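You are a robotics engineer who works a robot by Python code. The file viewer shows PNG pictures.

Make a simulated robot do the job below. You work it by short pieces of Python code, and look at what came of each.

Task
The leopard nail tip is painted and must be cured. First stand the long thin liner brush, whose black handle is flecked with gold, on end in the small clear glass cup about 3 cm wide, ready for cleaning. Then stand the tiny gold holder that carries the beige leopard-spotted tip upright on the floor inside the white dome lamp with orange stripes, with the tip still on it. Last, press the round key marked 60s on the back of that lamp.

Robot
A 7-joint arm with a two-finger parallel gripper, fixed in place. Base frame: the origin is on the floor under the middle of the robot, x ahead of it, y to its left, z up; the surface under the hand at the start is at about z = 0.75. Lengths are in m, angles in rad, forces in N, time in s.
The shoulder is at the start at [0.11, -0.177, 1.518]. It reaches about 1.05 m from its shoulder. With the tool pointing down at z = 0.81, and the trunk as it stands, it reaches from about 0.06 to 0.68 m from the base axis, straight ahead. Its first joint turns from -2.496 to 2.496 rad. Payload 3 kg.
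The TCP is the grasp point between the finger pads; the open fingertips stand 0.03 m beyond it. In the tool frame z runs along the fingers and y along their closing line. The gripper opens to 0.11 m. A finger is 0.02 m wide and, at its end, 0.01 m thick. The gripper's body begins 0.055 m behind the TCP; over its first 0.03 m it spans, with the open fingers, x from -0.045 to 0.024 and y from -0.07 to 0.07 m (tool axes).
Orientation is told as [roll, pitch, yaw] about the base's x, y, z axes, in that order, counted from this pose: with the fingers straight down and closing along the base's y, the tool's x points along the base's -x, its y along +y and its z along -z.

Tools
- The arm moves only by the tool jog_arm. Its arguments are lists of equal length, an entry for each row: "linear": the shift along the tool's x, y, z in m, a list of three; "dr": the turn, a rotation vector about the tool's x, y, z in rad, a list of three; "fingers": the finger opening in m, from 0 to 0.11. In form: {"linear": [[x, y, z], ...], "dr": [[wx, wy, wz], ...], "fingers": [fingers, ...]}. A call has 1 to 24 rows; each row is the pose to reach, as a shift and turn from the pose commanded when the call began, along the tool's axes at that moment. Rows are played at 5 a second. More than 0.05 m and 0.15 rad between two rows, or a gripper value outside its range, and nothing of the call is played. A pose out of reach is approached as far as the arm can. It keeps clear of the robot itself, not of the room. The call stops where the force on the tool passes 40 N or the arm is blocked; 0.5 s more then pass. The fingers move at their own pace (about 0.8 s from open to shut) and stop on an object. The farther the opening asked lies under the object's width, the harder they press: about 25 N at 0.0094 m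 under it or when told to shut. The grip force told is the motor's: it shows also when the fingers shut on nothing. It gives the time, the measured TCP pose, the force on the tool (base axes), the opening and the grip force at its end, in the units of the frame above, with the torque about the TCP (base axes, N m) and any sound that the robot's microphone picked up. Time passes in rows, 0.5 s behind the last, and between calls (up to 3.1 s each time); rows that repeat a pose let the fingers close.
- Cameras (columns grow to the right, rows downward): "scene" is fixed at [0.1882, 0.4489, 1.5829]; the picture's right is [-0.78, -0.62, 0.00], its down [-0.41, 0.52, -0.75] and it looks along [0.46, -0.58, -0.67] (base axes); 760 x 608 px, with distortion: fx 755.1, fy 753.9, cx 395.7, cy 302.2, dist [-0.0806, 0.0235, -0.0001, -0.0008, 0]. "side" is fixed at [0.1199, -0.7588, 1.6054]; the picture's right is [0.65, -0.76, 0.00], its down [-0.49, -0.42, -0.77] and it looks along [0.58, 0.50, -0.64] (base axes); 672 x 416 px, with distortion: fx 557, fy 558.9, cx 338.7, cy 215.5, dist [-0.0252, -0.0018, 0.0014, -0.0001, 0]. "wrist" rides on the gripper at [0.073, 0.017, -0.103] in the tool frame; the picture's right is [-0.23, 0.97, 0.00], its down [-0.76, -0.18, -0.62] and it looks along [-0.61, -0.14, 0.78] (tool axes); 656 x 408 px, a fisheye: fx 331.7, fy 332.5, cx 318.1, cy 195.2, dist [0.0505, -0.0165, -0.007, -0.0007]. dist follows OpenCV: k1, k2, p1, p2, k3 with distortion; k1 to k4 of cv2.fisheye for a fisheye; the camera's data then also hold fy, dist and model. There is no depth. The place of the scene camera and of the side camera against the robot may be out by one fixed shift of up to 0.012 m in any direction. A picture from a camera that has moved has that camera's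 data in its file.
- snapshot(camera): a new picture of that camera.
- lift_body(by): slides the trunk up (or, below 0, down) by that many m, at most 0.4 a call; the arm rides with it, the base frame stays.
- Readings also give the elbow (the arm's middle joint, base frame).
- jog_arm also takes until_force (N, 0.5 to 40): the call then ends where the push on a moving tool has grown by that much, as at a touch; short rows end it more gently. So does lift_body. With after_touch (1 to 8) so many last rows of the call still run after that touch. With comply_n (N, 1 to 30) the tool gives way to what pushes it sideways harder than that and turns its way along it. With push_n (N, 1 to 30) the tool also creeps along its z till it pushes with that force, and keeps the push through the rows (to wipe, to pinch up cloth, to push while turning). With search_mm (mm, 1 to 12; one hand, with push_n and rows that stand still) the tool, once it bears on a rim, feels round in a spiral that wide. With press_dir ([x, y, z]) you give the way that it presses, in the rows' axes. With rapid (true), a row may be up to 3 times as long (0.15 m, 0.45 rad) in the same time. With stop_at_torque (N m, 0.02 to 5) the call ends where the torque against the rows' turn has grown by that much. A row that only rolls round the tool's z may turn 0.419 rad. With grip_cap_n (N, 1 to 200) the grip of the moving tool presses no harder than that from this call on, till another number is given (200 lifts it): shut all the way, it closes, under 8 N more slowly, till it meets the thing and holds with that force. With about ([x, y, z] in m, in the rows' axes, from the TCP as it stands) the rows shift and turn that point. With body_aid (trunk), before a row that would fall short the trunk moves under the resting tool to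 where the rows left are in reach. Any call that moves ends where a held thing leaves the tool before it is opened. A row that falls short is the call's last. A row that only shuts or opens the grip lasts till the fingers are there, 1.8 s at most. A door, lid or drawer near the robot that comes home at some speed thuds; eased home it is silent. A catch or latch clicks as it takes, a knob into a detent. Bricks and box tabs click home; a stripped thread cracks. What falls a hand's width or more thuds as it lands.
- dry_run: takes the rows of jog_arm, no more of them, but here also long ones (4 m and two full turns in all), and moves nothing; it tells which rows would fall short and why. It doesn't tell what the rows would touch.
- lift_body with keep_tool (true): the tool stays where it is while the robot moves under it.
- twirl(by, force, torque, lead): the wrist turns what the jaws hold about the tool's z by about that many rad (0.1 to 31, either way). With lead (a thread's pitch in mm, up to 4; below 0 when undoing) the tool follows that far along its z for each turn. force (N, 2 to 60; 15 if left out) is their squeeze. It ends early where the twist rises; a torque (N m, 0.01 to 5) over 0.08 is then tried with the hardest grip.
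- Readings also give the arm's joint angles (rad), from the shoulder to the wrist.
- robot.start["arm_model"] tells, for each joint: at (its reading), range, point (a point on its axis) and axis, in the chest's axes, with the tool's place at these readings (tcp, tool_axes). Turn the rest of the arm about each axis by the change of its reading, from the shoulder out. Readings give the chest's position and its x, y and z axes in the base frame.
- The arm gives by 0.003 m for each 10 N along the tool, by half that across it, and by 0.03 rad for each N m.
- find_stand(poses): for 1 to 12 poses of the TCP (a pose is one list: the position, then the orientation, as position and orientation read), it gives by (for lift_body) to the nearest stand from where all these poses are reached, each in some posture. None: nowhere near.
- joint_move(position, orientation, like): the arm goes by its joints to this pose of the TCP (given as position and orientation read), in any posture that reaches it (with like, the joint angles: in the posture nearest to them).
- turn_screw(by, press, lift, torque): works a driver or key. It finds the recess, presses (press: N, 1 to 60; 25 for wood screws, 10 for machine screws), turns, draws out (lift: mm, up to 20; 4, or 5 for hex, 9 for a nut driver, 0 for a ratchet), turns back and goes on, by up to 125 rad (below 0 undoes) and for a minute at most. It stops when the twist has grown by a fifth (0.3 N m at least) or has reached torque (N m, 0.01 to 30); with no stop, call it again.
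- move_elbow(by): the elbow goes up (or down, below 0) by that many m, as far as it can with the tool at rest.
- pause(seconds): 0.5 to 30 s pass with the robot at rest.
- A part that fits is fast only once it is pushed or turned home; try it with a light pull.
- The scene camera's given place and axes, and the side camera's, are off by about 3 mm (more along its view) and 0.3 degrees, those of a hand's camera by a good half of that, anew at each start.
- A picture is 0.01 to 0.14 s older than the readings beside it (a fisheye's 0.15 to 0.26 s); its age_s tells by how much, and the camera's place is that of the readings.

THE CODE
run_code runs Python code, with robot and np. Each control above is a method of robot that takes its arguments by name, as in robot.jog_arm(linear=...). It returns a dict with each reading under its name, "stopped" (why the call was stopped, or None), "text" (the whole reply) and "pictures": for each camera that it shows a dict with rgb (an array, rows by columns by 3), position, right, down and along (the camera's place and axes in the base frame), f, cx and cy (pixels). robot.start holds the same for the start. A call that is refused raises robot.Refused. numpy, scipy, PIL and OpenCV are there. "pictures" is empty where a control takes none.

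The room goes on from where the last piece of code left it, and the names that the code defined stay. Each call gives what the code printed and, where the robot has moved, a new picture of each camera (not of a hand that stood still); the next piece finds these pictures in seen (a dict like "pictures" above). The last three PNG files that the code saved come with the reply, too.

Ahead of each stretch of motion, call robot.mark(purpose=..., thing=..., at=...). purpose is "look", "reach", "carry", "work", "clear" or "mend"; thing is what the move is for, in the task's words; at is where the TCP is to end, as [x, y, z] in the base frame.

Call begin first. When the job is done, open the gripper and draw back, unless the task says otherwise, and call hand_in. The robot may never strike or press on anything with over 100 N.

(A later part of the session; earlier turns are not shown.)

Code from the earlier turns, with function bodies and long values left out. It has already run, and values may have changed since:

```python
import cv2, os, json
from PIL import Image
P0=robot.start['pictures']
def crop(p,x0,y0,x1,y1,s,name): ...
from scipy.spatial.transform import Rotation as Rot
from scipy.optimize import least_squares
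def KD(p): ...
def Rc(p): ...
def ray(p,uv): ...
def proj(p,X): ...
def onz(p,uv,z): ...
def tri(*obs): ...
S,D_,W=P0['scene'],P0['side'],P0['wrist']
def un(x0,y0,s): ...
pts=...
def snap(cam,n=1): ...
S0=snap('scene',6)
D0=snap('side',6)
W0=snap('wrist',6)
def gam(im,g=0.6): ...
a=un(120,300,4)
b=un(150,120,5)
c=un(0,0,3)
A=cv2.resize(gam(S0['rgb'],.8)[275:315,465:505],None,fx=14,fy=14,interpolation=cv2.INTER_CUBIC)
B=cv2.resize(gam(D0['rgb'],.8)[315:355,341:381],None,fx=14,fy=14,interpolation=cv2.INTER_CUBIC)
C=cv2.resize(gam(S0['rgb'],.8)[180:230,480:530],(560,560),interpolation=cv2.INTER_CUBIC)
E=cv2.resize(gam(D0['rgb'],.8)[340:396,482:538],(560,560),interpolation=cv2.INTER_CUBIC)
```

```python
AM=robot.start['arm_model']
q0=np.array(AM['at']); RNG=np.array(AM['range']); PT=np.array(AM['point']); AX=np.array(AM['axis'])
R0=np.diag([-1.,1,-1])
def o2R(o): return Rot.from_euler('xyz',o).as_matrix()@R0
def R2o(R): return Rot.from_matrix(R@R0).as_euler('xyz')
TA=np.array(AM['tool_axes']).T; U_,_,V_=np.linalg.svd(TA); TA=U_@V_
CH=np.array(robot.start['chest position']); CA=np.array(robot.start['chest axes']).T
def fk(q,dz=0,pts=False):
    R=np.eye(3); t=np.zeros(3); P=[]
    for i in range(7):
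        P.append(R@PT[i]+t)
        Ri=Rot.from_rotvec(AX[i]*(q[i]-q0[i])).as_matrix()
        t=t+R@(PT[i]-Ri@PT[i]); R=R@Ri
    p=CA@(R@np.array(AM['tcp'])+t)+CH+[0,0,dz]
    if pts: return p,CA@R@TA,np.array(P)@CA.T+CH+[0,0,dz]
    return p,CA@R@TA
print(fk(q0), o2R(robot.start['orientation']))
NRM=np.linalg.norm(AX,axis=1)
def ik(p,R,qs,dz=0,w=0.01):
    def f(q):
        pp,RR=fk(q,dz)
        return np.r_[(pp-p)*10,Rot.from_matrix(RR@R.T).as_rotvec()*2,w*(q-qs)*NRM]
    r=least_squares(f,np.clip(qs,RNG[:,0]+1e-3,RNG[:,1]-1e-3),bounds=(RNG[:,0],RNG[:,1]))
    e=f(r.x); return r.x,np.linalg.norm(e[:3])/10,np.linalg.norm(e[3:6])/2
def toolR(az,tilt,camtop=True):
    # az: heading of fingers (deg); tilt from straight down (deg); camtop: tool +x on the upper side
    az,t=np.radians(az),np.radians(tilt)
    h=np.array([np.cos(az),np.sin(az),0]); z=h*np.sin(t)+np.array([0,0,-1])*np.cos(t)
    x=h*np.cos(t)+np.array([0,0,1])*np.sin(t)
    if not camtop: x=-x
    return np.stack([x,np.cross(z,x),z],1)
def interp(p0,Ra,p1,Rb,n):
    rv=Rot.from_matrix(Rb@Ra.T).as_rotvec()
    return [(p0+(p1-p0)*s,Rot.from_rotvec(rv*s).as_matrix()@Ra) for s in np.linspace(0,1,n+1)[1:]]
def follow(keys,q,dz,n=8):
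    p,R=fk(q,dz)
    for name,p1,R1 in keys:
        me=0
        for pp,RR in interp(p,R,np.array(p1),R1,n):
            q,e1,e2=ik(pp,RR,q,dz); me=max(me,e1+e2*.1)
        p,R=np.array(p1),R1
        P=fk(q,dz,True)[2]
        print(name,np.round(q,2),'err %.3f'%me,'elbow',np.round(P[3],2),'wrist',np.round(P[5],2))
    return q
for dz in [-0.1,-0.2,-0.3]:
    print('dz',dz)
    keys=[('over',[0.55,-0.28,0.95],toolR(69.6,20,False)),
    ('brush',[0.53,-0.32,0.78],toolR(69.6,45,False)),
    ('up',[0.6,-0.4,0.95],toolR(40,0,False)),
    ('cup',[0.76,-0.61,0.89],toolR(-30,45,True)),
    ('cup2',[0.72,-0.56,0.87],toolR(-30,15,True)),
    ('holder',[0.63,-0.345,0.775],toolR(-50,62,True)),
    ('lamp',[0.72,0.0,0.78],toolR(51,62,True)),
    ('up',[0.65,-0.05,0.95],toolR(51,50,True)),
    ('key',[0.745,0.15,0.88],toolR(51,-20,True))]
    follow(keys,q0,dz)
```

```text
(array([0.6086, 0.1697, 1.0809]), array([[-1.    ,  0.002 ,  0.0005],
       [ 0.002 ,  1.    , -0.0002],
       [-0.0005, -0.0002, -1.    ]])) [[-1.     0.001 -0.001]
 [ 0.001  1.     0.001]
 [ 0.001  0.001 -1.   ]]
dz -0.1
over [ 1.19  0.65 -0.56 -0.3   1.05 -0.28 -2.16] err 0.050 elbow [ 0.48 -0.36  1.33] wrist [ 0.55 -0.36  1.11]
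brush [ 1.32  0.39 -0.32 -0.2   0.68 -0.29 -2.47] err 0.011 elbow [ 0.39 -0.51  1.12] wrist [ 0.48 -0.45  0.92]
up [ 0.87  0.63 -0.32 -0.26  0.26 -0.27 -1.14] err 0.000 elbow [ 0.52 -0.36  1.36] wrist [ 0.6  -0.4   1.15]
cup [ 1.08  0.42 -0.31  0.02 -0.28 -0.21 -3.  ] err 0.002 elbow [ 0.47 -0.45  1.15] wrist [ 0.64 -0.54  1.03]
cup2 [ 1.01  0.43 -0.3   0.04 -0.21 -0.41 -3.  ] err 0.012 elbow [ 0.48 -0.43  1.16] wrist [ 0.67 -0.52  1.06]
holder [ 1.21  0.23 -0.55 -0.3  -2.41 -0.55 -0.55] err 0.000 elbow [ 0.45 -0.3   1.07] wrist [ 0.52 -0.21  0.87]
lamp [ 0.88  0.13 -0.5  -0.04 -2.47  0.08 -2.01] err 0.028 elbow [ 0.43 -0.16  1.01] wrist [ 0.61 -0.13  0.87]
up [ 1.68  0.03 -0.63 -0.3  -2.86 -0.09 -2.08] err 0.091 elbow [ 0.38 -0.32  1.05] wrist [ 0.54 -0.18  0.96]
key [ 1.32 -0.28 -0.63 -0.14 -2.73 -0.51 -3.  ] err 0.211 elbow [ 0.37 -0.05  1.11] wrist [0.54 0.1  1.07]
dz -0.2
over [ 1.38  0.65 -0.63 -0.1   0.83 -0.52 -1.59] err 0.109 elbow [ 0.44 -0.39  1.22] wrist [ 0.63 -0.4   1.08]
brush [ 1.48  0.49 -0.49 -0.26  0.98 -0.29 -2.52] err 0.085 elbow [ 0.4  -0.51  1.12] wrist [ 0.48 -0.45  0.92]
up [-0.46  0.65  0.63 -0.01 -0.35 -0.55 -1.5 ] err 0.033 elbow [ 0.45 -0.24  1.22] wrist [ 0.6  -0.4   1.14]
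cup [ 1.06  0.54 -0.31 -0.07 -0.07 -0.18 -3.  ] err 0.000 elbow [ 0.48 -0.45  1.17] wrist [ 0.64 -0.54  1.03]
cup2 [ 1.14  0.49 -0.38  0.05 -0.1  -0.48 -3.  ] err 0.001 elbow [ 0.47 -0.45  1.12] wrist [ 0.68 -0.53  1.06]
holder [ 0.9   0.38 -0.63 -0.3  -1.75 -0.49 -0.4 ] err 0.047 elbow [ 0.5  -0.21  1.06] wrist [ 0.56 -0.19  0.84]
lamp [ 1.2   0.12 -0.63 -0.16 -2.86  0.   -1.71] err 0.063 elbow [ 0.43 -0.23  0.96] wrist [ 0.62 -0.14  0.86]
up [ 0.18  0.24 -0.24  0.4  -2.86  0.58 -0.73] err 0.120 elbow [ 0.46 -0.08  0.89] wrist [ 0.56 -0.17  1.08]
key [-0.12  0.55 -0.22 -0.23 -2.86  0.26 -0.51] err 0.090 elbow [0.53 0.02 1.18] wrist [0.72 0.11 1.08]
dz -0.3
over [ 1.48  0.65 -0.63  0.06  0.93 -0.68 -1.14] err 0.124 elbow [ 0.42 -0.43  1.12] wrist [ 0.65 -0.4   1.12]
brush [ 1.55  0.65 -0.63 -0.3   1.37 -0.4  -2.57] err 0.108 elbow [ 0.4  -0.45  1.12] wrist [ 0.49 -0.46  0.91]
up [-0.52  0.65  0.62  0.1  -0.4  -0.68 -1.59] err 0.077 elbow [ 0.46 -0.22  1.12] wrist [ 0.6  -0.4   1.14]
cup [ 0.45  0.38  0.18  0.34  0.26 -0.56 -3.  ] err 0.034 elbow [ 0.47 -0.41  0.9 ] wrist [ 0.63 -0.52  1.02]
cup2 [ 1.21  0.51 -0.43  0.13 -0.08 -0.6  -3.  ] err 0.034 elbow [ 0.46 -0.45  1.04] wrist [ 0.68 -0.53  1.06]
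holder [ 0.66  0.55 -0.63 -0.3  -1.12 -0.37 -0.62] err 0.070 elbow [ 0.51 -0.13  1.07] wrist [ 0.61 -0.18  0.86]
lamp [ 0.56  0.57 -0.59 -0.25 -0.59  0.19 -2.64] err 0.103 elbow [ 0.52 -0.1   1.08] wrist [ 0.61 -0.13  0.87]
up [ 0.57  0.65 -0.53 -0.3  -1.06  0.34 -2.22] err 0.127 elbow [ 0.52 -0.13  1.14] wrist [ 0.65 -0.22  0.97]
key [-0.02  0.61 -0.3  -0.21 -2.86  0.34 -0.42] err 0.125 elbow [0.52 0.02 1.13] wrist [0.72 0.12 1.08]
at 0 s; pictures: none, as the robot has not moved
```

```python
UAX=AX/NRM[:,None]
def skew(v): return np.array([[0,-v[2],v[1]],[v[2],0,-v[0]],[-v[1],v[0],0]])
SK=[skew(u) for u in UAX]; SK2=[s@s for s in SK]; TCP0=np.array(AM['tcp'])+np.array([0.0035,0,-0.0008])
def fkJ(q,dz):
    R=CA.copy(); t=CH+np.array([0,0,dz]); P=np.zeros((7,3)); A=np.zeros((7,3))
    for i in range(7):
        P[i]=R@PT[i]+t; A[i]=R@UAX[i]
        an=(q[i]-q0[i])*NRM[i]; Ri=np.eye(3)+np.sin(an)*SK[i]+(1-np.cos(an))*SK2[i]
        t=t+R@(PT[i]-Ri@PT[i]); R=R@Ri
    p=R@TCP0+t
    J=np.vstack([np.cross(A,p-P).T,A.T])   # per real angle
    return p,R@TA,J,P
def logR(R):
    v=np.array([R[2,1]-R[1,2],R[0,2]-R[2,0],R[1,0]-R[0,1]])/2; s=np.linalg.norm(v); c=(np.trace(R)-1)/2
    return v*(np.arctan2(s,c)/s if s>1e-9 else 1)
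MID=RNG.mean(1); HALF=(RNG[:,1]-RNG[:,0])/2
def ik2(p,R,q,dz,it=60,center=0.0):
    q=q.copy(); Wt=np.array([1,1,1,.3,.3,.3])
    for k in range(it):
        pp,RR,J,P=fkJ(q,dz); e=np.r_[p-pp,logR(R@RR.T)]*Wt; J=J*Wt[:,None]
        if np.linalg.norm(e)<2e-4 and (center==0 or k>3): break
        free=np.ones(7,bool)
        g=-center*((q-MID)/HALF)**3/(HALF*NRM)
        for _ in range(4):
            Jf=J*free; Ji=Jf.T@np.linalg.inv(Jf@Jf.T+1e-4*np.eye(6)); d=Ji@e+((np.eye(7)-Ji@Jf)@(g*free) if k<4 else 0)
            bad=free&(((q<=RNG[:,0]+1e-6)&(d<0))|((q>=RNG[:,1]-1e-6)&(d>0)))
            if not bad.any(): break
            free&=~bad
        m=np.abs(d).max()
        if m>.3: d*=.3/m
        q=np.clip(q+d/NRM,RNG[:,0],RNG[:,1])
    return q,np.linalg.norm(e)
def margin(q): return np.min(np.minimum(q-RNG[:,0],RNG[:,1]-q)*NRM)
rng=np.random.default_rng(0)
def sols(p,R,dz,n=40):
    out=[]
    for i in range(n):
        q,e=ik2(np.array(p,float),R,rng.uniform(RNG[:,0],RNG[:,1])*np.array([.5,1,1,1,1,1,1]),dz)
        if e<1e-3: out.append(q)
    return out
def show(name,p,R,dz):
    L=sols(p,R,dz); br={}
    for q in L:
        k=(q[5]>0,int(np.round(q[4]/2.2)),q[2]>0)
        if k not in br or margin(q)>margin(br[k]): br[k]=q
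    print(name,len(L),' | '.join('%s m%.2f'%(np.round(q,1).tolist(),margin(q)) for q in sorted(br.values(),key=margin,reverse=True)[:4]))
import time; t=time.time()
for dz in [0.06,-0.05,-0.15]:
    print('dz',dz)
    for k in [('brush butt-down camunder',[0.53,-0.32,0.78],toolR(69.6,45,False)),
    ('brush butt-down camtop',[0.53,-0.32,0.78],toolR(69.6,45,True)),
    ('brush vertical',[0.54,-0.30,0.78],toolR(69.6,0,False)),
    ('brush bristle-down camunder',[0.55,-0.25,0.78],toolR(-110.4,45,False)),
    ('cup',[0.76,-0.61,0.89],toolR(-30,45,True)),
    ('holder',[0.63,-0.345,0.775],toolR(-50,62,True)),
    ('lamp front',[0.68,-0.06,0.78],toolR(51,62,True)),
    ('lamp',[0.72,0.0,0.78],toolR(51,62,True)),
    ('key',[0.745,0.15,0.88],toolR(51,-20,True))]: show(*k,dz)
print(time.time()-t)
```

```text
dz 0.06
brush butt-down camunder 0 
brush butt-down camtop 0 
brush vertical 26 [0.0, 0.3, 0.2, -0.1, 0.4, -0.2, -1.9] m0.85 | [0.7, 0.3, -0.2, -0.1, -0.5, -0.2, -1.1] m0.73 | [-0.3, 0.2, 0.2, -0.1, -2.3, 0.2, 1.2] m0.54 | [1.0, 0.1, -0.3, 0.1, 2.4, 0.2, 1.6] m0.50
brush bristle-down camunder 0 
cup 0 
holder 0 
lamp front 0 
lamp 0 
key 0 
dz -0.05
brush butt-down camunder 32 [0.0, 0.2, 0.3, 0.1, -1.8, 0.4, 0.9] m0.72 | [0.1, 0.1, 0.4, 0.2, 1.5, -0.6, -2.1] m0.35 | [0.1, 0.3, 0.4, -0.1, 1.0, -0.5, -2.7] m0.29 | [1.9, 0.0, -0.6, 0.1, -0.7, -0.5, -2.2] m0.14
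brush butt-down camtop 31 [0.0, 0.1, 0.3, 0.1, -1.8, 0.4, -2.2] m0.72 | [1.1, 0.4, -0.1, -0.2, 0.7, -0.3, 0.5] m0.45 | [2.0, -0.0, -0.4, -0.0, 2.4, 0.3, -2.0] m0.38 | [-0.0, 0.3, 0.5, -0.1, 1.2, -0.5, 0.5] m0.33
brush vertical 28 [-0.5, 0.1, 0.4, 0.1, -2.2, 0.3, 1.6] m0.47 | [-0.2, 0.4, 0.4, -0.2, 0.4, -0.2, -2.1] m0.44 | [0.9, 0.1, -0.3, 0.2, 2.6, 0.4, 1.4] m0.28 | [0.8, 0.1, -0.4, 0.4, -0.8, -0.6, -2.0] m0.22
brush bristle-down camunder 23 [0.6, 0.1, -0.3, 0.1, 1.8, 0.5, -1.0] m0.69 | [-0.7, 0.3, 0.3, 0.1, -0.2, -0.5, 2.1] m0.52 | [0.7, 0.1, -0.5, 0.1, -1.6, -0.6, 2.2] m0.25 | [-0.3, 0.4, 0.2, -0.2, 2.1, 0.2, -0.4] m0.24
cup 0 
holder 29 [0.5, 0.1, -0.0, 0.2, 1.8, 0.1, 1.5] m1.09 | [-0.1, 0.1, 0.1, 0.3, -0.9, -0.3, -1.8] m1.08 | [0.4, 0.1, 0.0, 0.2, 1.9, 0.1, 1.5] m0.97 | [0.2, 0.1, -0.1, 0.3, -1.3, -0.3, -1.9] m0.96
lamp front 27 [-0.0, 0.2, -0.0, 0.2, -1.8, 0.2, -1.8] m1.06 | [0.1, 0.2, 0.1, 0.2, 1.3, -0.4, 1.5] m0.96 | [-0.4, 0.2, 0.2, 0.1, -1.3, 0.3, -2.0] m0.90 | [0.5, 0.1, -0.1, 0.3, 0.9, -0.4, 1.6] m0.84
lamp 27 [0.1, 0.2, 0.0, 0.1, 1.3, -0.3, 1.4] m1.11 | [0.3, 0.2, -0.1, 0.1, 1.1, -0.3, 1.4] m1.10 | [-0.1, 0.2, -0.1, 0.1, -1.7, 0.2, -2.0] m1.04 | [0.5, 0.2, -0.2, 0.1, 1.0, -0.3, 1.3] m0.93
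key 0 
dz -0.15
brush butt-down camunder 24 [0.0, 0.1, 0.3, 0.2, -1.7, 0.5, 1.4] m0.56 | [1.6, 0.4, -0.5, -0.2, 0.6, -0.3, -2.2] m0.27 | [1.7, -0.1, -0.5, 0.2, 2.5, 0.5, 0.9] m0.20 | [0.4, 0.1, 0.4, 0.3, 1.6, -0.6, -1.5] m0.17
brush butt-down camtop 24 [-0.0, 0.1, 0.4, 0.2, -1.7, 0.5, -1.7] m0.53 | [0.6, 0.1, -0.0, 0.3, -2.4, 0.6, -1.7] m0.30 | [0.2, 0.5, 0.4, -0.2, 0.7, -0.4, 0.3] m0.29 | [1.5, -0.0, -0.5, 0.2, 2.7, 0.5, -2.2] m0.20
brush vertical 33 [0.9, 0.1, -0.4, 0.3, 2.4, 0.5, 1.2] m0.47 | [-0.2, 0.1, 0.4, 0.3, -2.4, 0.5, 1.8] m0.46 | [-0.3, 0.5, 0.5, -0.2, 0.0, -0.2, -2.0] m0.27 | [-2.2, -0.4, 0.3, 0.1, -0.3, 0.3, 1.8] m0.12
brush bristle-down camunder 26 [-0.7, 0.4, 0.4, -0.1, -0.6, -0.4, 2.2] m0.52 | [0.1, 0.2, -0.0, 0.3, 2.3, 0.6, -1.4] m0.33 | [0.5, 0.1, -0.5, 0.3, -1.7, -0.6, 1.7] m0.21 | [0.6, 0.4, -0.5, -0.2, -0.7, -0.5, 2.8] m0.15
cup 29 [0.3, 0.4, 0.1, -0.1, -2.3, 0.1, -0.8] m0.53 | [0.9, 0.5, -0.1, -0.2, 2.0, -0.1, 0.9] m0.40 | [0.5, 0.5, 0.1, -0.0, 0.4, -0.2, 2.6] m0.37 | [0.7, 0.5, 0.0, -0.2, 2.2, -0.1, 0.7] m0.31
holder 34 [0.5, 0.1, -0.1, 0.3, 2.2, 0.2, 0.9] m0.70 | [-0.4, 0.1, 0.3, 0.4, -0.4, -0.5, -1.9] m0.61 | [0.3, 0.1, -0.2, 0.4, -1.0, -0.3, -2.6] m0.39 | [-1.0, 0.2, 0.5, -0.2, -2.3, -0.1, 0.5] m0.30
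lamp front 31 [-0.3, 0.1, 0.2, 0.2, -1.8, 0.3, -1.3] m0.94 | [-0.0, 0.1, 0.2, 0.3, 1.3, -0.4, 2.1] m0.79 | [0.3, 0.1, -0.0, 0.4, 1.0, -0.5, 2.1] m0.62 | [0.2, 0.1, -0.1, 0.3, -2.4, 0.3, -1.4] m0.51
lamp 32 [-0.5, 0.2, 0.2, 0.2, -1.7, 0.2, -1.4] m0.91 | [-0.1, 0.2, 0.2, 0.3, 1.2, -0.4, 2.1] m0.87 | [-0.1, 0.2, -0.0, 0.2, -2.1, 0.2, -1.3] m0.75 | [0.5, 0.1, -0.3, 0.3, 0.5, -0.5, 1.9] m0.65
key 0 
16.25925326347351
at 0 s; pictures: none, as the robot has not moved
```

```python
def tile(items,name,cols=2,size=600):
    T=[]
    for it in items:
        p,uc,vc,h=it[:4]; g=it[4] if len(it)>4 else 0.8
        s=size/(2*h)
        M=np.array([[s,0,size/2-uc*s],[0,s,size/2-vc*s]])
        im=cv2.warpAffine(gam(p['rgb'],g),M,(size,size),flags=cv2.INTER_CUBIC)
        st=5 if h<=25 else (10 if h<=60 else 20)
        for u in range(int(np.ceil((uc-h)/st)*st),int(uc+h)+1,st):
            x=int(round(size/2+(u-uc)*s)); cv2.line(im,(x,0),(x,8),(255,255,0),1); cv2.putText(im,str(u),(x-12,20),0,.38,(255,255,0),1)
        for v in range(int(np.ceil((vc-h)/st)*st),int(vc+h)+1,st):
            y=int(round(size/2+(v-vc)*s)); cv2.line(im,(0,y),(8,y),(255,255,0),1); cv2.putText(im,str(v),(10,y+4),0,.38,(255,255,0),1)
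        if len(it)>5:
            for k,L in enumerate(it[5]):
                col=[(255,0,0),(0,255,0),(0,160,255),(255,0,255)][k%4]
                for u,v in proj(p,L): cv2.circle(im,(int(round((size/2+(u-uc)*s)*8)),int(round((size/2+(v-vc)*s)*8))),12,col,-1,cv2.LINE_AA,3)
        T.append(im)
    while len(T)%cols: T.append(np.zeros_like(T[0]))
    Image.fromarray(np.vstack([np.hstack(T[i:i+cols]) for i in range(0,len(T),cols)])).save(name)
def pose(r): return np.array(r['position']),o2R(r['orientation'])
def tips(p,R,gap):
    return np.array([p+R@np.array([x,s*(gap/2+t),0.03]) for s in(-1,1) for x in(-.01,.01) for t in (0,.01)])
p,R=pose(robot.start); T=tips(p,R,.11)
tile([(S0,178,400,35,.8,[T]),(S0,272,328,35,.8,[T]),(D0,130,92,25,.8,[T]),(D0,163,112,25,.8,[T]),(W0,190,175,50,.8,[T]),(W0,455,120,50,.8,[T])],'a.png',3,520)
print(proj(S0,T),proj(D0,T),proj(W0,T))
```

```text
[[262.6554 345.548 ]
 [269.8292 340.0477]
 [276.8592 354.4877]
 [284.0193 348.8494]
 [176.3975 411.7721]
 [167.8365 418.3534]
 [190.6259 422.453 ]
 [182.0539 429.2149]] [[164.5919 122.0579]
 [167.684  123.7632]
 [156.0088 126.1213]
 [159.0926 127.864 ]
 [132.4337 104.3261]
 [129.6693 102.8022]
 [123.9585 108.011 ]
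 [121.2053 106.4555]] [[217.1353 181.8467]
 [200.1456 185.5546]
 [201.0783 148.9849]
 [183.451  153.6035]
 [437.5459 138.6428]
 [457.5109 135.182 ]
 [435.7553  99.5589]
 [457.0676  96.1757]]
at 0 s; pictures: a.png
```

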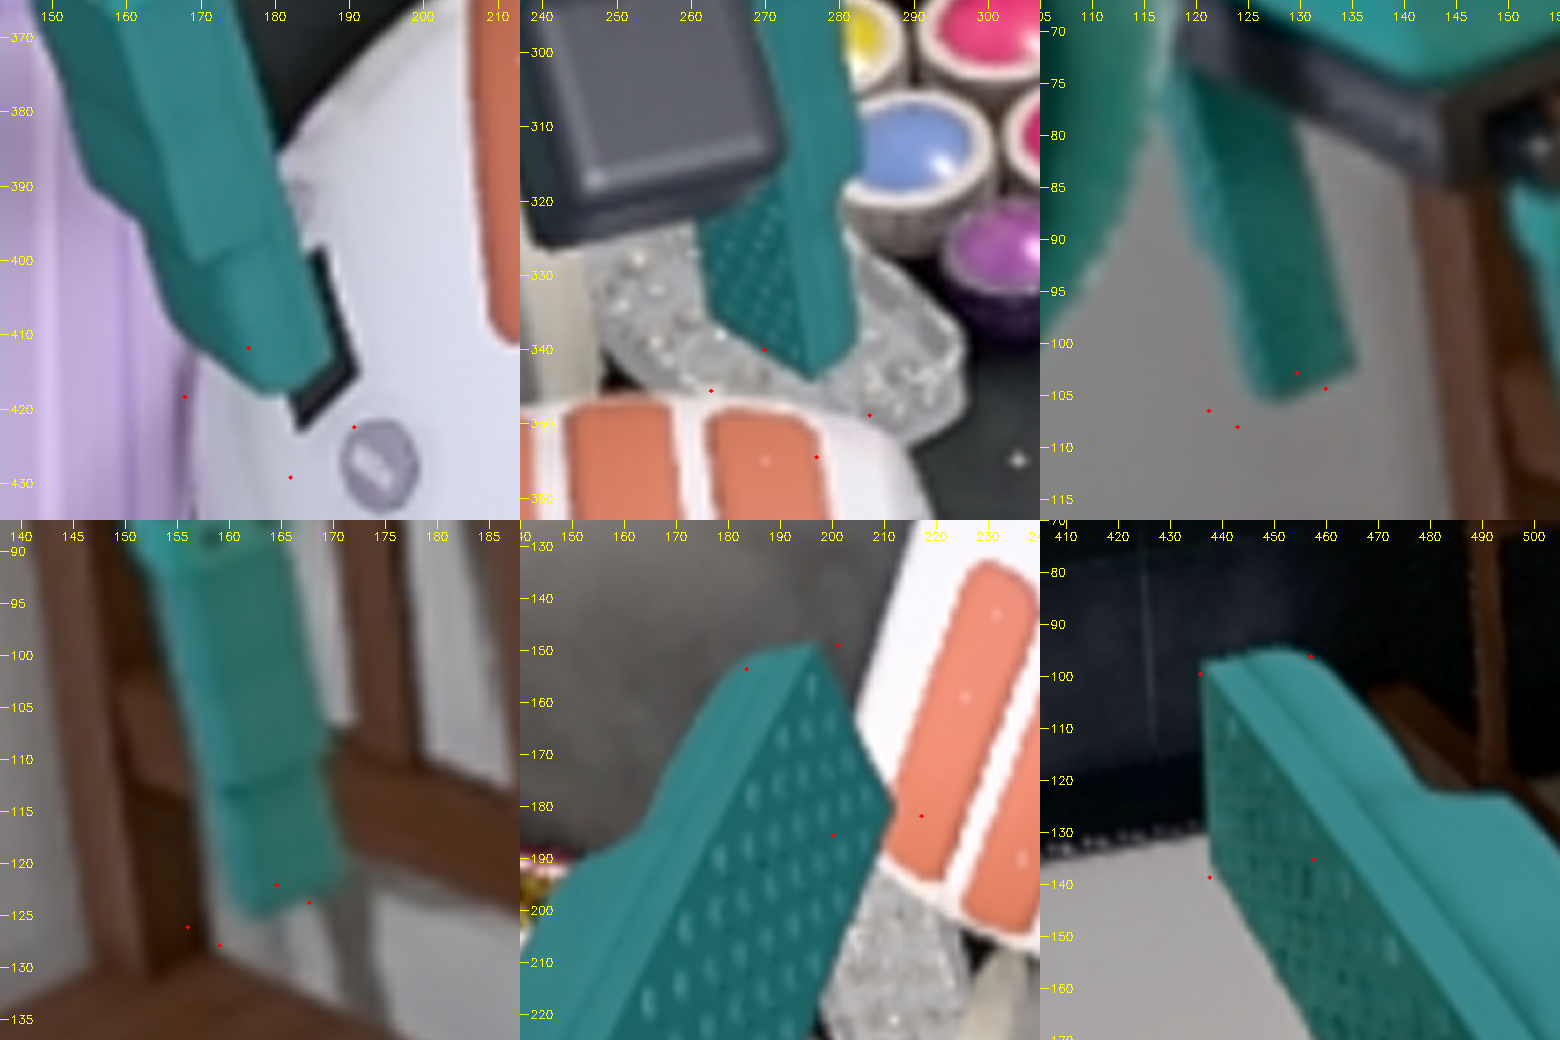

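```python
S0['name']='scene'; D0['name']='side'; W0['name']='wrist'
CAL=np.zeros(21)
def cal(p,x=None):
    x=CAL if x is None else x
    q=dict(p); R=Rc(p); k={'scene':3,'side':9,'wrist':15}[p['name']]
    pos=np.array(p['position'])+R@x[k:k+3]+(x[:3] if p['name']!='wrist' else 0)
    R=R@Rot.from_rotvec(x[k+3:k+6]).as_matrix()
    q.update(position=pos,right=R[:,0],down=R[:,1],along=R[:,2]); return q
SIG=np.r_[[.007]*3,.0017,.0017,.003,[.0035]*3,.0017,.0017,.003,[.0035]*3,.001,.001,.0017,[.002]*3]
KN=[]  # (pic, uv, X, sigma px)
for pic,idx,uv in [(S0,0,(262.8,335.2)),(S0,2,(276.3,344.2)),(S0,6,(187.8,413.5)),(S0,5,(167.3,410.5)),
 (D0,1,(171,122)),(D0,3,(162.3,126)),(D0,4,(135.4,102.3)),(D0,6,(127,106)),
 (W0,0,(212.3,180.5)),(W0,2,(196.7,148.3)),(W0,4,(437.7,136)),(W0,6,(436.3,97.2))]:
    KN.append((pic,uv,T[idx],1.0 if pic is not W0 else 2.0))
FE={}
for k in ['brush butt','ferrule tip','holder base','red tip','plate white','cup rim']:
    u,v,w=pts[k]; FE[k]=[(S0,u),(D0,v),(W0,w)]
a=un(120,300,4); b=un(150,120,5); c=un(0,0,3)
FE['key1']=[(S0,(194.1,427.6)),(W0,(319.3,155.5))]
FE['stripe1a']=[(S0,a(650,400)),(D0,b(406,406)),(W0,c(688,402))]
FE['yellow']=[(D0,b(1044,490)),(W0,c(578,708))]; del FE['yellow']
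FE['switch']=[(S0,(41.3,357.8)),(D0,b(768,67))]
FE['spray']=[(S0,pts['spray top'][0]),(D0,pts['spray top'][1])]
FE['plate red']=[(S0,pts['plate red'][0]),(D0,pts['plate red'][1])]
def ba(verbose=True):
    global CAL,FX
    names=list(FE); X0=np.array([tri(*[(cal(p),u) for p,u in FE[n]])[0] for n in names])
    def f(x):
        r=[x[:21]/SIG]; X=x[21:].reshape(-1,3); C={}
        def cc(p):
            if id(p) not in C: C[id(p)]=cal(p,x[:21])
            return C[id(p)]
        for p,uv,Xk,s in KN: r.append((proj(cc(p),Xk)[0]-uv)/s)
        for n,Xn in zip(names,X):
            for p,uv in FE[n]: r.append((proj(cc(p),Xn)[0]-uv)/0.6)
        return np.concatenate(r)
    r=least_squares(f,np.r_[CAL,X0.ravel()],x_scale=0.002,loss='soft_l1',f_scale=2)
    CAL=r.x[:21]; FX=dict(zip(names,r.x[21:].reshape(-1,3)))
    if verbose:
        print('shift',CAL[:3],'scene',CAL[3:9],'side',CAL[9:15],'wrist',CAL[15:])
        print('known res',[np.round(proj(cal(p),X)[0]-uv,1).tolist() for p,uv,X,s in KN])
        for n in names: print(n,FX[n],[np.round(proj(cal(p),FX[n])[0]-uv,1).tolist() for p,uv in FE[n]])
ba()
Sc,Dc=cal(S0),cal(D0)
print('box', tri((Sc,(464.5,190.5)),(Dc,(535,337))), tri((Sc,(472,98)),(Dc,(562,264))), onz(Sc,(543,172),.752))
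print('black bottle',tri((Sc,(455,251)),(Dc,(386.5,296))))
```

```text
shift [-0.0015  0.0018 -0.0078] scene [-0.0001  0.0003  0.0029 -0.0026 -0.0004  0.0002] side [-0.0005 -0.0003 -0.0009  0.0014 -0.0037  0.0012] wrist [ 0.001   0.0004  0.0019 -0.0008  0.0003  0.    ]
known res [[-0.9, 1.0], [-0.1, 1.0], [1.3, -0.4], [-1.2, -1.5], [-0.4, -0.4], [-0.2, -0.3], [-0.1, 0.1], [-0.2, 0.0], [1.6, 0.2], [0.9, -0.9], [-1.0, 0.8], [-1.5, -0.1]]
brush butt [ 0.5704 -0.1993  0.7526] [[0.3, 0.2], [-0.0, -0.2], [0.1, 0.3]]
ferrule tip [ 0.5157 -0.3506  0.7523] [[-0.4, 0.1], [0.1, 0.1], [-0.5, -0.2]]
holder base [ 0.6429 -0.3584  0.7496] [[0.2, -0.2], [-0.0, -0.1], [0.3, -0.1]]
red tip [ 0.752  -0.2706  0.7543] [[-0.6, 0.1], [0.2, -0.1], [-0.6, -0.4]]
plate white [ 0.6965 -0.4908  0.7573] [[0.2, 0.1], [-0.1, 0.0], [0.1, 0.3]]
cup rim [ 0.7739 -0.6124  0.7801] [[-0.2, -0.0], [-0.1, 0.2], [-0.1, 0.3]]
key1 [0.7577 0.1387 0.8234] [[0.5, 0.2], [0.3, 0.4]]
stripe1a [0.6906 0.0463 0.8432] [[0.3, -0.3], [0.1, -0.0], [0.4, -0.2]]
switch [1.0604 0.181  0.7887] [[-0.1, -0.1], [-0.1, 0.2]]
spray [ 0.7605 -0.6756  0.8677] [[-0.1, -0.1], [-0.0, 0.1]]
plate red [ 0.6331 -0.5243  0.7553] [[0.1, 0.1], [0.1, -0.1]]
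box (array([ 0.8556, -0.6091,  0.7512]), array([0.0013, 0.0013])) (array([ 0.8539, -0.6115,  0.9476]), array([0.0003, 0.0003])) [ 0.767  -0.7628  0.752 ]
black bottle (array([ 0.7103, -0.3661,  0.8175]), array([0.0015, 0.0015]))
at 0 s; pictures: none, as the robot has not moved
```

```python
def follow(keys,q,dz,n=14,center=0.15,start=None):
    p,R=fkJ(q,dz)[:2]
    for name,p1,R1 in keys:
        me=0; mm=9
        for pp,RR in interp(p,R,np.array(p1),R1,n):
            q,e=ik2(pp,RR,q,dz,center=center); me=max(me,e); mm=min(mm,margin(q))
        p,R=np.array(p1),R1
        P=fkJ(q,dz)[3]
        print('%-8s'%name,np.round(q,2),'err %.3f minmargin %.2f'%(me,mm),'elbow',np.round(P[3],2),'wrist',np.round(P[5],2))
    return q
for dz in [-0.12,-0.16,-0.2]:
    print('dz',dz)
    keys=[('over',[0.52,-0.32,0.85],toolR(70,30,False)),
    ('brush',[0.53,-0.31,0.775],toolR(70,35,False)),
    ('up',[0.56,-0.36,0.90],toolR(80,10,False)),
    ('cup',[0.755,-0.58,0.90],toolR(-60,55,True)),
    ('cup2',[0.755,-0.58,0.87],toolR(-60,55,True)),
    ('back',[0.66,-0.42,0.92],toolR(-55,55,True)),
    ('preh',[0.59,-0.30,0.82],toolR(-50,60,True)),
    ('holder',[0.625,-0.34,0.77],toolR(-50,62,True)),
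    ('prel',[0.66,-0.08,0.79],toolR(51,62,True)),
    ('lamp',[0.72,0.0,0.775],toolR(51,62,True)),
    ('up',[0.64,-0.08,0.88],toolR(51,50,True)),
    ('key',[0.765,0.145,0.90],toolR(51,0,True))]
    follow(keys,q0,dz)
    show('key2',[0.81,0.11,0.86],toolR(51,0,True),dz)
    show('key2',[0.81,0.11,0.86],toolR(51,-15,True),dz)
```

```text
dz -0.12
over     [ 1.44  0.53 -0.55 -0.28  0.94 -0.23 -2.37] err 0.054 minmargin 0.00 elbow [ 0.42 -0.47  1.23] wrist [ 0.49 -0.41  1.02]
brush    [ 1.41  0.41 -0.45 -0.21  0.53 -0.23 -2.18] err 0.000 minmargin 0.08 elbow [ 0.41 -0.49  1.14] wrist [ 0.49 -0.42  0.93]
up       [ 1.07  0.62 -0.43 -0.29  0.62 -0.24 -2.12] err 0.000 minmargin 0.04 elbow [ 0.49 -0.39  1.31] wrist [ 0.55 -0.4   1.09]
cup      [ 0.87  0.45 -0.36 -0.12 -1.48 -0.26 -1.22] err 0.000 minmargin 0.08 elbow [ 0.53 -0.35  1.16] wrist [ 0.68 -0.44  1.02]
cup2     [ 0.82  0.42 -0.32 -0.09 -1.5  -0.26 -1.29] err 0.000 minmargin 0.54 elbow [ 0.52 -0.34  1.13] wrist [ 0.68 -0.44  0.99]
back     [ 0.9   0.53 -0.63 -0.3  -1.44 -0.31 -0.53] err 0.036 minmargin 0.00 elbow [ 0.51 -0.23  1.23] wrist [ 0.61 -0.29  1.03]
preh     [ 1.54  0.08 -0.63 -0.3  -2.62 -0.62 -1.  ] err 0.058 minmargin 0.00 elbow [ 0.4  -0.31  1.03] wrist [ 0.53 -0.16  0.91]
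holder   [ 1.58  0.09 -0.55 -0.29 -2.82 -0.58 -0.98] err 0.038 minmargin 0.00 elbow [ 0.38 -0.33  1.  ] wrist [ 0.52 -0.21  0.86]
prel     [ 1.47  0.11 -0.63 -0.22 -2.28 -0.01 -2.43] err 0.063 minmargin 0.00 elbow [ 0.41 -0.31  1.04] wrist [ 0.55 -0.21  0.88]
lamp     [ 0.92  0.18 -0.56 -0.1  -2.07  0.04 -2.28] err 0.000 minmargin 0.00 elbow [ 0.46 -0.18  1.03] wrist [ 0.61 -0.13  0.87]
up       [ 1.57  0.11 -0.63 -0.3  -2.86 -0.09 -1.89] err 0.082 minmargin 0.00 elbow [ 0.39 -0.34  1.04] wrist [ 0.54 -0.21  0.92]
key      [-0.74  0.46  0.22 -0.13 -2.86  0.27 -0.78] err 0.107 minmargin 0.00 elbow [0.48 0.06 1.16] wrist [0.7  0.1  1.09]
key2 0 
key2 0 
dz -0.16
over     [ 1.49  0.6  -0.63 -0.3   1.18 -0.27 -2.46] err 0.049 minmargin 0.00 elbow [ 0.42 -0.44  1.24] wrist [ 0.49 -0.42  1.02]
brush    [ 1.44  0.46 -0.5  -0.24  0.72 -0.24 -2.26] err 0.000 minmargin 0.00 elbow [ 0.41 -0.48  1.14] wrist [ 0.49 -0.42  0.93]
up       [ 0.98  0.65 -0.36 -0.3   0.6  -0.27 -2.15] err 0.014 minmargin 0.00 elbow [ 0.5  -0.38  1.3 ] wrist [ 0.56 -0.4   1.08]
cup      [ 0.9   0.49 -0.39 -0.15 -1.39 -0.26 -1.22] err 0.008 minmargin 0.00 elbow [ 0.53 -0.35  1.16] wrist [ 0.68 -0.44  1.02]
cup2     [ 0.89  0.46 -0.38 -0.13 -1.45 -0.27 -1.23] err 0.000 minmargin 0.46 elbow [ 0.53 -0.35  1.13] wrist [ 0.68 -0.44  0.99]
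back     [ 0.85  0.58 -0.63 -0.3  -1.23 -0.27 -0.67] err 0.043 minmargin 0.00 elbow [ 0.51 -0.2   1.22] wrist [ 0.62 -0.29  1.04]
preh     [ 0.78  0.37 -0.63 -0.3  -1.63 -0.5  -0.36] err 0.076 minmargin 0.00 elbow [ 0.5  -0.17  1.1 ] wrist [ 0.55 -0.14  0.88]
holder   [ 1.7   0.05 -0.59 -0.3  -2.86 -0.59 -1.13] err 0.073 minmargin 0.00 elbow [ 0.37 -0.34  0.97] wrist [ 0.52 -0.21  0.86]
prel     [ 1.58  0.1  -0.63 -0.28 -2.86 -0.06 -1.91] err 0.065 minmargin 0.00 elbow [ 0.39 -0.33  1.  ] wrist [ 0.55 -0.21  0.88]
lamp     [ 1.12  0.14 -0.62 -0.14 -2.49  0.   -2.  ] err 0.004 minmargin 0.00 elbow [ 0.44 -0.21  1.  ] wrist [ 0.61 -0.13  0.87]
up       [ 1.64  0.08 -0.63 -0.3  -2.86 -0.09 -1.97] err 0.113 minmargin 0.00 elbow [ 0.39 -0.34  1.  ] wrist [ 0.54 -0.21  0.88]
key      [-0.3   0.56 -0.11 -0.28 -2.86  0.18 -0.62] err 0.165 minmargin 0.00 elbow [0.52 0.05 1.23] wrist [0.7  0.12 1.09]
key2 0 
key2 0 
dz -0.2
over     [ 1.46  0.65 -0.63 -0.3   1.23 -0.32 -2.44] err 0.063 minmargin 0.00 elbow [ 0.42 -0.42  1.22] wrist [ 0.5  -0.43  1.  ]
brush    [ 1.46  0.52 -0.55 -0.27  0.96 -0.25 -2.39] err 0.017 minmargin 0.00 elbow [ 0.41 -0.47  1.14] wrist [ 0.49 -0.42  0.93]
up       [ 0.41  0.65  0.14 -0.3   0.07 -0.29 -2.12] err 0.031 minmargin 0.00 elbow [ 0.49 -0.38  1.28] wrist [ 0.57 -0.41  1.07]
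cup      [ 0.03  0.49  0.27 -0.01 -0.62 -0.22 -2.29] err 0.029 minmargin 0.00 elbow [ 0.54 -0.29  1.11] wrist [ 0.68 -0.44  1.02]
cup2     [ 0.11  0.48  0.2  -0.03 -0.78 -0.2  -2.07] err 0.000 minmargin 0.47 elbow [ 0.55 -0.29  1.1 ] wrist [ 0.68 -0.44  0.99]
back     [-0.74  0.55  0.63 -0.17 -1.59 -0.14 -1.36] err 0.004 minmargin 0.00 elbow [ 0.46 -0.14  1.17] wrist [ 0.57 -0.29  1.03]
preh     [-1.64  0.06  0.58 -0.22 -1.76  0.04  0.43] err 0.026 minmargin 0.00 elbow [ 0.3  -0.03  0.93] wrist [ 0.48 -0.17  0.92]
holder   [-1.56 -0.1   0.51 -0.1  -2.14  0.1   1.21] err 0.000 minmargin 0.12 elbow [ 0.29 -0.16  0.9 ] wrist [ 0.51 -0.21  0.86]
prel     [-2.46 -0.36  0.39  0.07  1.09  0.16 -1.82] err 0.031 minmargin 0.00 elbow [ 0.34 -0.18  1.  ] wrist [ 0.53 -0.21  0.89]
lamp     [-2.46 -0.35  0.47  0.08  1.09  0.08 -1.79] err 0.080 minmargin 0.00 elbow [ 0.33 -0.13  1.01] wrist [ 0.53 -0.13  0.9 ]
up       [-2.   -0.42  0.63  0.12  0.76  0.17 -1.47] err 0.084 minmargin 0.00 elbow [ 0.34 -0.18  1.08] wrist [ 0.56 -0.2   1.01]
key      [-2.46 -0.42  0.56  0.06 -0.31  0.27 -0.35] err 0.229 minmargin 0.00 elbow [ 0.33 -0.1   1.07] wrist [0.53 0.02 1.08]
key2 0 
key2 0
at 0 s; pictures: none, as the robot has not moved
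```

```python
cur=robot.start
CMD=[np.array(cur['position']),o2R(cur['orientation'])]
def rows(poses,base=None):
    p0,Ra=base or CMD
    return dict(linear=[(Ra.T@(np.array(p)-p0)).tolist() for p,R,g in poses],dr=[Rot.from_matrix(Ra.T@R).as_rotvec().tolist() for p,R,g in poses],fingers=[float(g) for p,R,g in poses])
def dry(keys,dz=0):
    r=robot.dry_run(**rows([(np.array(p)-[0,0,dz],R,.05) for n,p,R in keys])); print(r['text']); return r
for dz in [-0.05,-0.08,-0.12]:
    print('dz',dz)
    r=dry(keys[:10],dz)
print(r.keys())
def PO(p,R): return list(map(float,p))+list(map(float,R2o(R)))
for n,p,R in keys+[('key2',[0.81,0.11,0.86],toolR(51,0,True)),('key2',[0.81,0.11,0.86],toolR(51,-20,True))]:
    print(n,robot.find_stand(poses=[PO(p,R)])['text'])
```

```text
dz -0.05
would fall short: row 1, 9, 10 (row 1: joint 3, 6 at its end (1 is at the shoulder); short by 0.494 m and 1.239 rad; another posture of the arm reaches the last pose; with body_aid the robot looks for a place from which the rows are in reach)
dz -0.08
would fall short: row 1, 2, 3, 4, 6, 7, 8, 9, 10 (row 1: joint 2, 3 at its end (1 is at the shoulder); short by 0.509 m and 1.292 rad; another posture of the arm reaches the last pose; with body_aid the robot looks for a place from which the rows are in reach)
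dz -0.12
would fall short: row 1, 2, 3, 4, 6, 7, 8, 9, 10 (row 1: joint 2, 3 at its end (1 is at the shoulder); short by 0.499 m and 1.292 rad; another posture of the arm reaches the last pose; with body_aid the robot looks for a place from which the rows are in reach)
dict_keys(['stopped', 'text', 'would fall short', 'pictures'])
over by: 0.0
brush by: -0.1
up by: 0.0
cup by: -0.3
cup2 by: -0.3
back by: 0.0
preh by: -0.1
holder by: -0.1
prel by: -0.2
lamp by: -0.2
up by: 0.0
key by: None
key2 by: None
key2 by: None
at 0 s; pictures: scene, wrist, side
```

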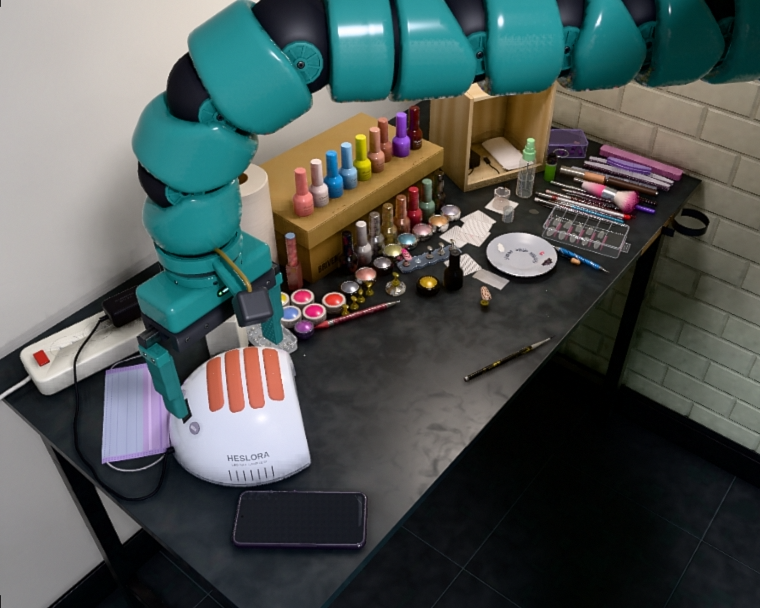

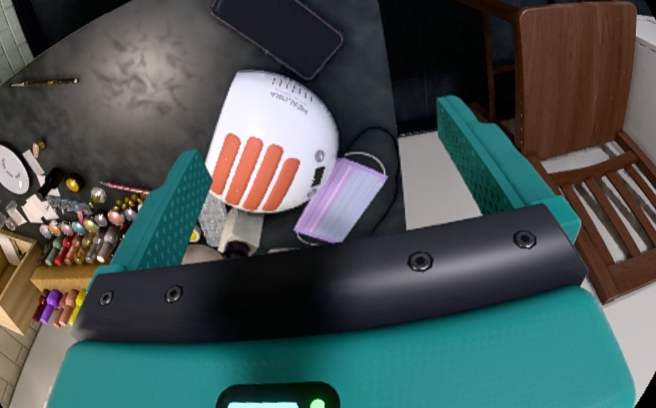

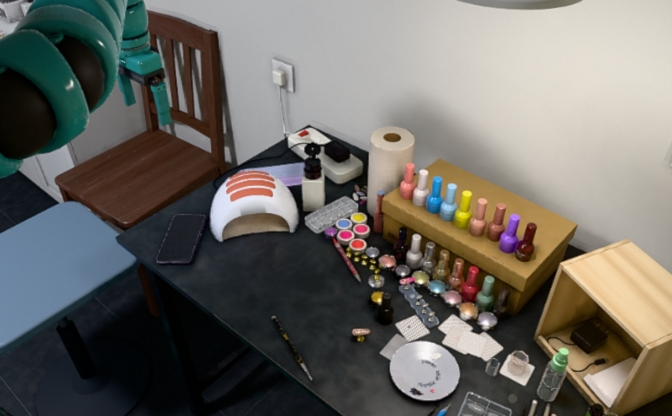

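```python
CNT=[1,3,2,4,1,3,1]; Ls=0.065
HP=[];HA=[];HJ=[]
# direction of the link that follows each group's last hinge
nxt={1:None,2:PT[3]-PT[2],3:PT[4]-PT[3],5:PT[6]-PT[5]}
fore=(PT[4]-PT[3])/np.linalg.norm(PT[4]-PT[3])
d3=Rot.from_rotvec(-AX[3]*q0[3]).apply(fore); d2=Rot.from_rotvec(-AX[2]*q0[2]).apply(d3)
nxt={1:d2,2:d3,3:fore,5:(PT[6]-PT[5])/np.linalg.norm(PT[6]-PT[5])}
for j in range(7):
    P=[PT[j]]
    for k in range(1,CNT[j]):
        P.insert(0,P[0]-Ls*Rot.from_rotvec(-UAX[j]*q0[j]*k).apply(nxt[j]))
    for x in P: HP.append(x);HA.append(UAX[j]);HJ.append(j)
HP=np.array(HP);HA=np.array(HA);HJ=np.array(HJ)
print(HP,np.linalg.norm(np.diff(HP,axis=0),axis=1))
GM=np.array([[1.0*(HJ[h]==j)/CNT[j] for j in range(7)] for h in range(len(HJ))])
def fkJ(q,dz):
    R=CA.copy(); t=CH+np.array([0,0,dz]); n=len(HJ); P=np.zeros((n,3)); A=np.zeros((n,3))
    Rs=[np.eye(3)+np.sin(q[j]-q0[j])*SK[j]+(1-np.cos(q[j]-q0[j]))*SK2[j] for j in range(7)]
    for i in range(n):
        P[i]=R@HP[i]+t; A[i]=R@HA[i]; Ri=Rs[HJ[i]]
        t=t+R@(HP[i]-Ri@HP[i]); R=R@Ri
    p=R@TCP0+t
    J=np.vstack([np.cross(A,p-P).T,A.T])@GM
    return p,R@TA,J,P
def show(name,p,R,dz,n=40):
    L=sols(p,R,dz,n); br={}
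    for q in L:
        k=(q[5]>0,int(np.round(q[4]/2.2)),q[2]>0)
        if k not in br or margin(q)>margin(br[k]): br[k]=q
    print(name,len(L),' | '.join('%s m%.2f'%(np.round(q,2).tolist(),margin(q)) for q in sorted(br.values(),key=margin,reverse=True)[:4]))
for dz in [-0.05,-0.15,-0.25]:
    print('dz',dz)
    for n,p,R in keys[:11]+[('key t25',[0.755,0.135,0.86],toolR(26,25,True))]:
        if n in('up','back','prel','cup'): continue
        show(n,p,R,dz,25)
```

```text
[[ 0.1069 -0.1764  0.0854]
 [ 0.1073 -0.1763  0.0002]
 [ 0.1392 -0.1869 -0.0555]
 [ 0.1937 -0.205  -0.0859]
 [ 0.2555 -0.2254 -0.0825]
 [ 0.3176 -0.2063 -0.0797]
 [ 0.3574 -0.1541 -0.0786]
 [ 0.3969 -0.1025 -0.0772]
 [ 0.4365 -0.051  -0.0755]
 [ 0.476   0.0006 -0.0736]
 [ 0.5156  0.0523 -0.0714]
 [ 0.5517  0.0995 -0.0696]
 [ 0.5864  0.1447 -0.1009]
 [ 0.6066  0.1709 -0.1568]
 [ 0.6067  0.1708 -0.2168]] [0.0852 0.065  0.065  0.0652 0.065  0.0656 0.065  0.065  0.065  0.0652
 0.0595 0.065  0.065  0.06  ]
dz -0.05
over 6 [0.33, 0.09, 0.39, 0.4, -1.82, 0.6, 1.77] m0.24 | [0.37, 0.09, 0.35, 0.41, 1.27, -0.62, -1.37] m0.19 | [0.53, 0.1, 0.2, 0.44, 1.02, -0.67, -1.42] m0.03
brush 16 [0.05, 0.08, 0.43, 0.28, -1.69, 0.52, 1.51] m0.39 | [1.49, 0.46, -0.55, -0.24, 0.7, -0.23, -2.21] m0.17 | [-0.29, 0.03, 0.57, 0.21, 1.8, -0.47, -1.7] m0.11 | [1.24, 0.5, -0.44, -0.29, -2.09, 0.22, 0.61] m0.02
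cup2 17 [0.39, 0.31, -0.0, 0.1, -0.91, -0.23, -1.95] m1.00 | [0.31, 0.31, 0.04, 0.09, -0.85, -0.23, -1.96] m0.99 | [0.79, 0.37, -0.25, -0.01, 1.76, 0.24, 1.56] m0.76 | [0.59, 0.45, -0.14, -0.13, -1.59, -0.2, -1.13] m0.59
preh 9 [0.04, -0.0, -0.16, 0.41, 1.96, 0.33, 1.06] m0.91 | [-0.77, -0.08, 0.5, 0.41, -0.04, -0.53, -1.34] m0.26 | [0.76, -0.1, -0.57, 0.34, 0.89, 0.11, 1.18] m0.11 | [0.93, -0.14, -0.63, 0.32, -2.76, -0.08, -1.65] m0.00
holder 22 [0.02, 0.05, -0.04, 0.32, -1.14, -0.3, -1.79] m1.15 | [-0.28, 0.04, 0.13, 0.32, -0.83, -0.35, -1.66] m0.98 | [0.34, 0.04, -0.22, 0.3, 1.64, 0.23, 1.31] m0.82 | [-0.48, 0.02, 0.25, 0.31, 2.52, 0.38, 1.59] m0.34
lamp 20 [0.08, 0.17, -0.04, 0.18, 1.13, -0.28, 1.56] m1.18 | [-0.39, 0.17, 0.21, 0.15, -1.5, 0.26, -1.64] m0.84 | [0.64, 0.17, -0.31, 0.11, 0.72, -0.26, 1.4] m0.63 | [-0.7, 0.18, 0.34, 0.08, 2.0, -0.27, 1.34] m0.57
key t25 16 [0.05, 0.41, -0.32, -0.01, -0.31, -0.28, -2.92] m0.08 | [-0.02, 0.35, -0.28, 0.08, 2.83, 0.34, 0.11] m0.03 | [-0.65, 0.51, 0.14, -0.16, 0.1, -0.16, 2.98] m0.02 | [-0.84, 0.34, 0.25, 0.1, -2.85, 0.35, -0.09] m0.01
dz -0.15
over 11 [0.3, 0.12, 0.56, 0.43, 1.71, -0.61, -1.18] m0.14 | [0.4, 0.13, 0.46, 0.45, -1.57, 0.65, 1.98] m0.11
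brush 11 [0.12, 0.08, 0.55, 0.36, -1.46, 0.55, 1.75] m0.16 | [0.42, 0.11, 0.32, 0.41, 1.31, -0.63, -1.36] m0.15
cup2 16 [0.63, 0.28, -0.19, 0.22, 2.26, 0.33, 0.79] m0.60 | [0.85, 0.29, -0.33, 0.18, -1.09, -0.32, -2.27] m0.60 | [-0.18, 0.3, 0.38, 0.15, -0.22, -0.29, -2.29] m0.50 | [1.07, 0.31, -0.45, 0.1, -1.28, -0.31, -2.08] m0.36
preh 9 [-0.01, -0.0, -0.25, 0.5, -1.18, -0.37, -2.45] m0.55 | [-0.19, -0.0, -0.0, 0.52, -0.87, -0.48, -2.25] m0.51 | [-0.24, -0.01, 0.09, 0.52, -0.75, -0.51, -2.16] m0.49 | [-0.34, -0.03, 0.29, 0.53, 2.71, 0.57, 1.22] m0.15
holder 8 [-0.16, 0.02, 0.1, 0.44, -0.74, -0.42, -2.04] m0.78 | [0.32, 0.02, -0.32, 0.41, -1.33, -0.26, -2.35] m0.61 | [-0.07, 0.02, 0.01, 0.44, 2.28, 0.39, 1.02] m0.58 | [0.52, -0.01, -0.46, 0.38, 1.55, 0.19, 0.77] m0.33
lamp 14 [0.39, 0.11, -0.28, 0.31, 0.5, -0.4, 1.85] m0.70 | [-0.41, 0.12, 0.29, 0.29, -1.72, 0.28, -1.06] m0.67 | [0.87, 0.46, -0.56, -0.23, 2.19, -0.19, 0.39] m0.13 | [-1.09, 0.04, 0.59, 0.15, 2.32, -0.23, 1.79] m0.08
key t25 16 [0.3, 0.48, -0.5, -0.03, -0.25, -0.32, -2.83] m0.18 | [-1.07, 0.35, 0.43, 0.14, -2.7, 0.44, -0.1] m0.17 | [0.05, 0.33, -0.37, 0.19, 2.74, 0.47, 0.03] m0.13 | [-0.78, 0.62, 0.27, -0.23, -0.12, -0.15, 3.0] m0.00
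dz -0.25
over 11 [0.4, 0.19, 0.56, 0.46, -1.27, 0.67, 2.15] m0.04 | [0.34, 0.18, 0.62, 0.45, 1.93, -0.65, -1.02] m0.02
brush 8 [0.33, 0.13, 0.53, 0.43, 1.75, -0.62, -1.16] m0.18 | [0.21, 0.12, 0.63, 0.41, -1.25, 0.59, 1.93] m0.00
cup2 13 [0.79, 0.3, -0.34, 0.26, 2.16, 0.4, 0.61] m0.58 | [0.01, 0.29, 0.3, 0.27, -0.2, -0.42, -2.46] m0.55 | [-2.18, -0.3, 0.45, -0.21, -1.12, 0.38, 0.69] m0.28 | [0.25, 0.3, 0.11, 0.3, 2.71, 0.44, 0.63] m0.15
preh 13 [-0.09, 0.04, -0.35, 0.57, 1.84, 0.4, 0.36] m0.31 | [-0.14, 0.04, -0.24, 0.58, -1.17, -0.46, -2.71] m0.28 | [-0.23, 0.01, 0.18, 0.6, -0.61, -0.62, -2.32] m0.17 | [-0.17, 0.02, 0.63, 0.62, -2.83, 0.68, 1.49] m0.00
holder 11 [0.01, 0.04, -0.13, 0.51, 2.17, 0.42, 0.62] m0.53 | [-0.05, 0.04, -0.04, 0.52, -0.86, -0.46, -2.45] m0.51 | [-0.1, 0.03, 0.05, 0.52, -0.74, -0.49, -2.35] m0.50 | [0.1, 0.04, -0.27, 0.5, -1.13, -0.37, -2.62] m0.38
lamp 17 [-0.02, 0.14, 0.05, 0.41, 0.88, -0.42, 2.35] m0.65 | [0.29, 0.12, -0.28, 0.41, 0.4, -0.49, 2.09] m0.58 | [-0.34, 0.13, 0.34, 0.37, -1.83, 0.33, -0.69] m0.57 | [0.15, 0.13, -0.14, 0.41, -2.53, 0.46, -0.92] m0.33
key t25 12 [0.07, 0.36, -0.41, 0.23, 2.72, 0.55, 0.02] m0.14 | [-0.96, 0.36, 0.4, 0.23, -2.72, 0.55, -0.02] m0.14 | [-1.29, 0.57, 0.58, -0.04, 0.0, -0.36, 2.8] m0.10 | [1.91, -0.42, -0.54, -0.12, 0.38, 0.49, -0.19] m0.00
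at 0 s; pictures: none, as the robot has not moved
```

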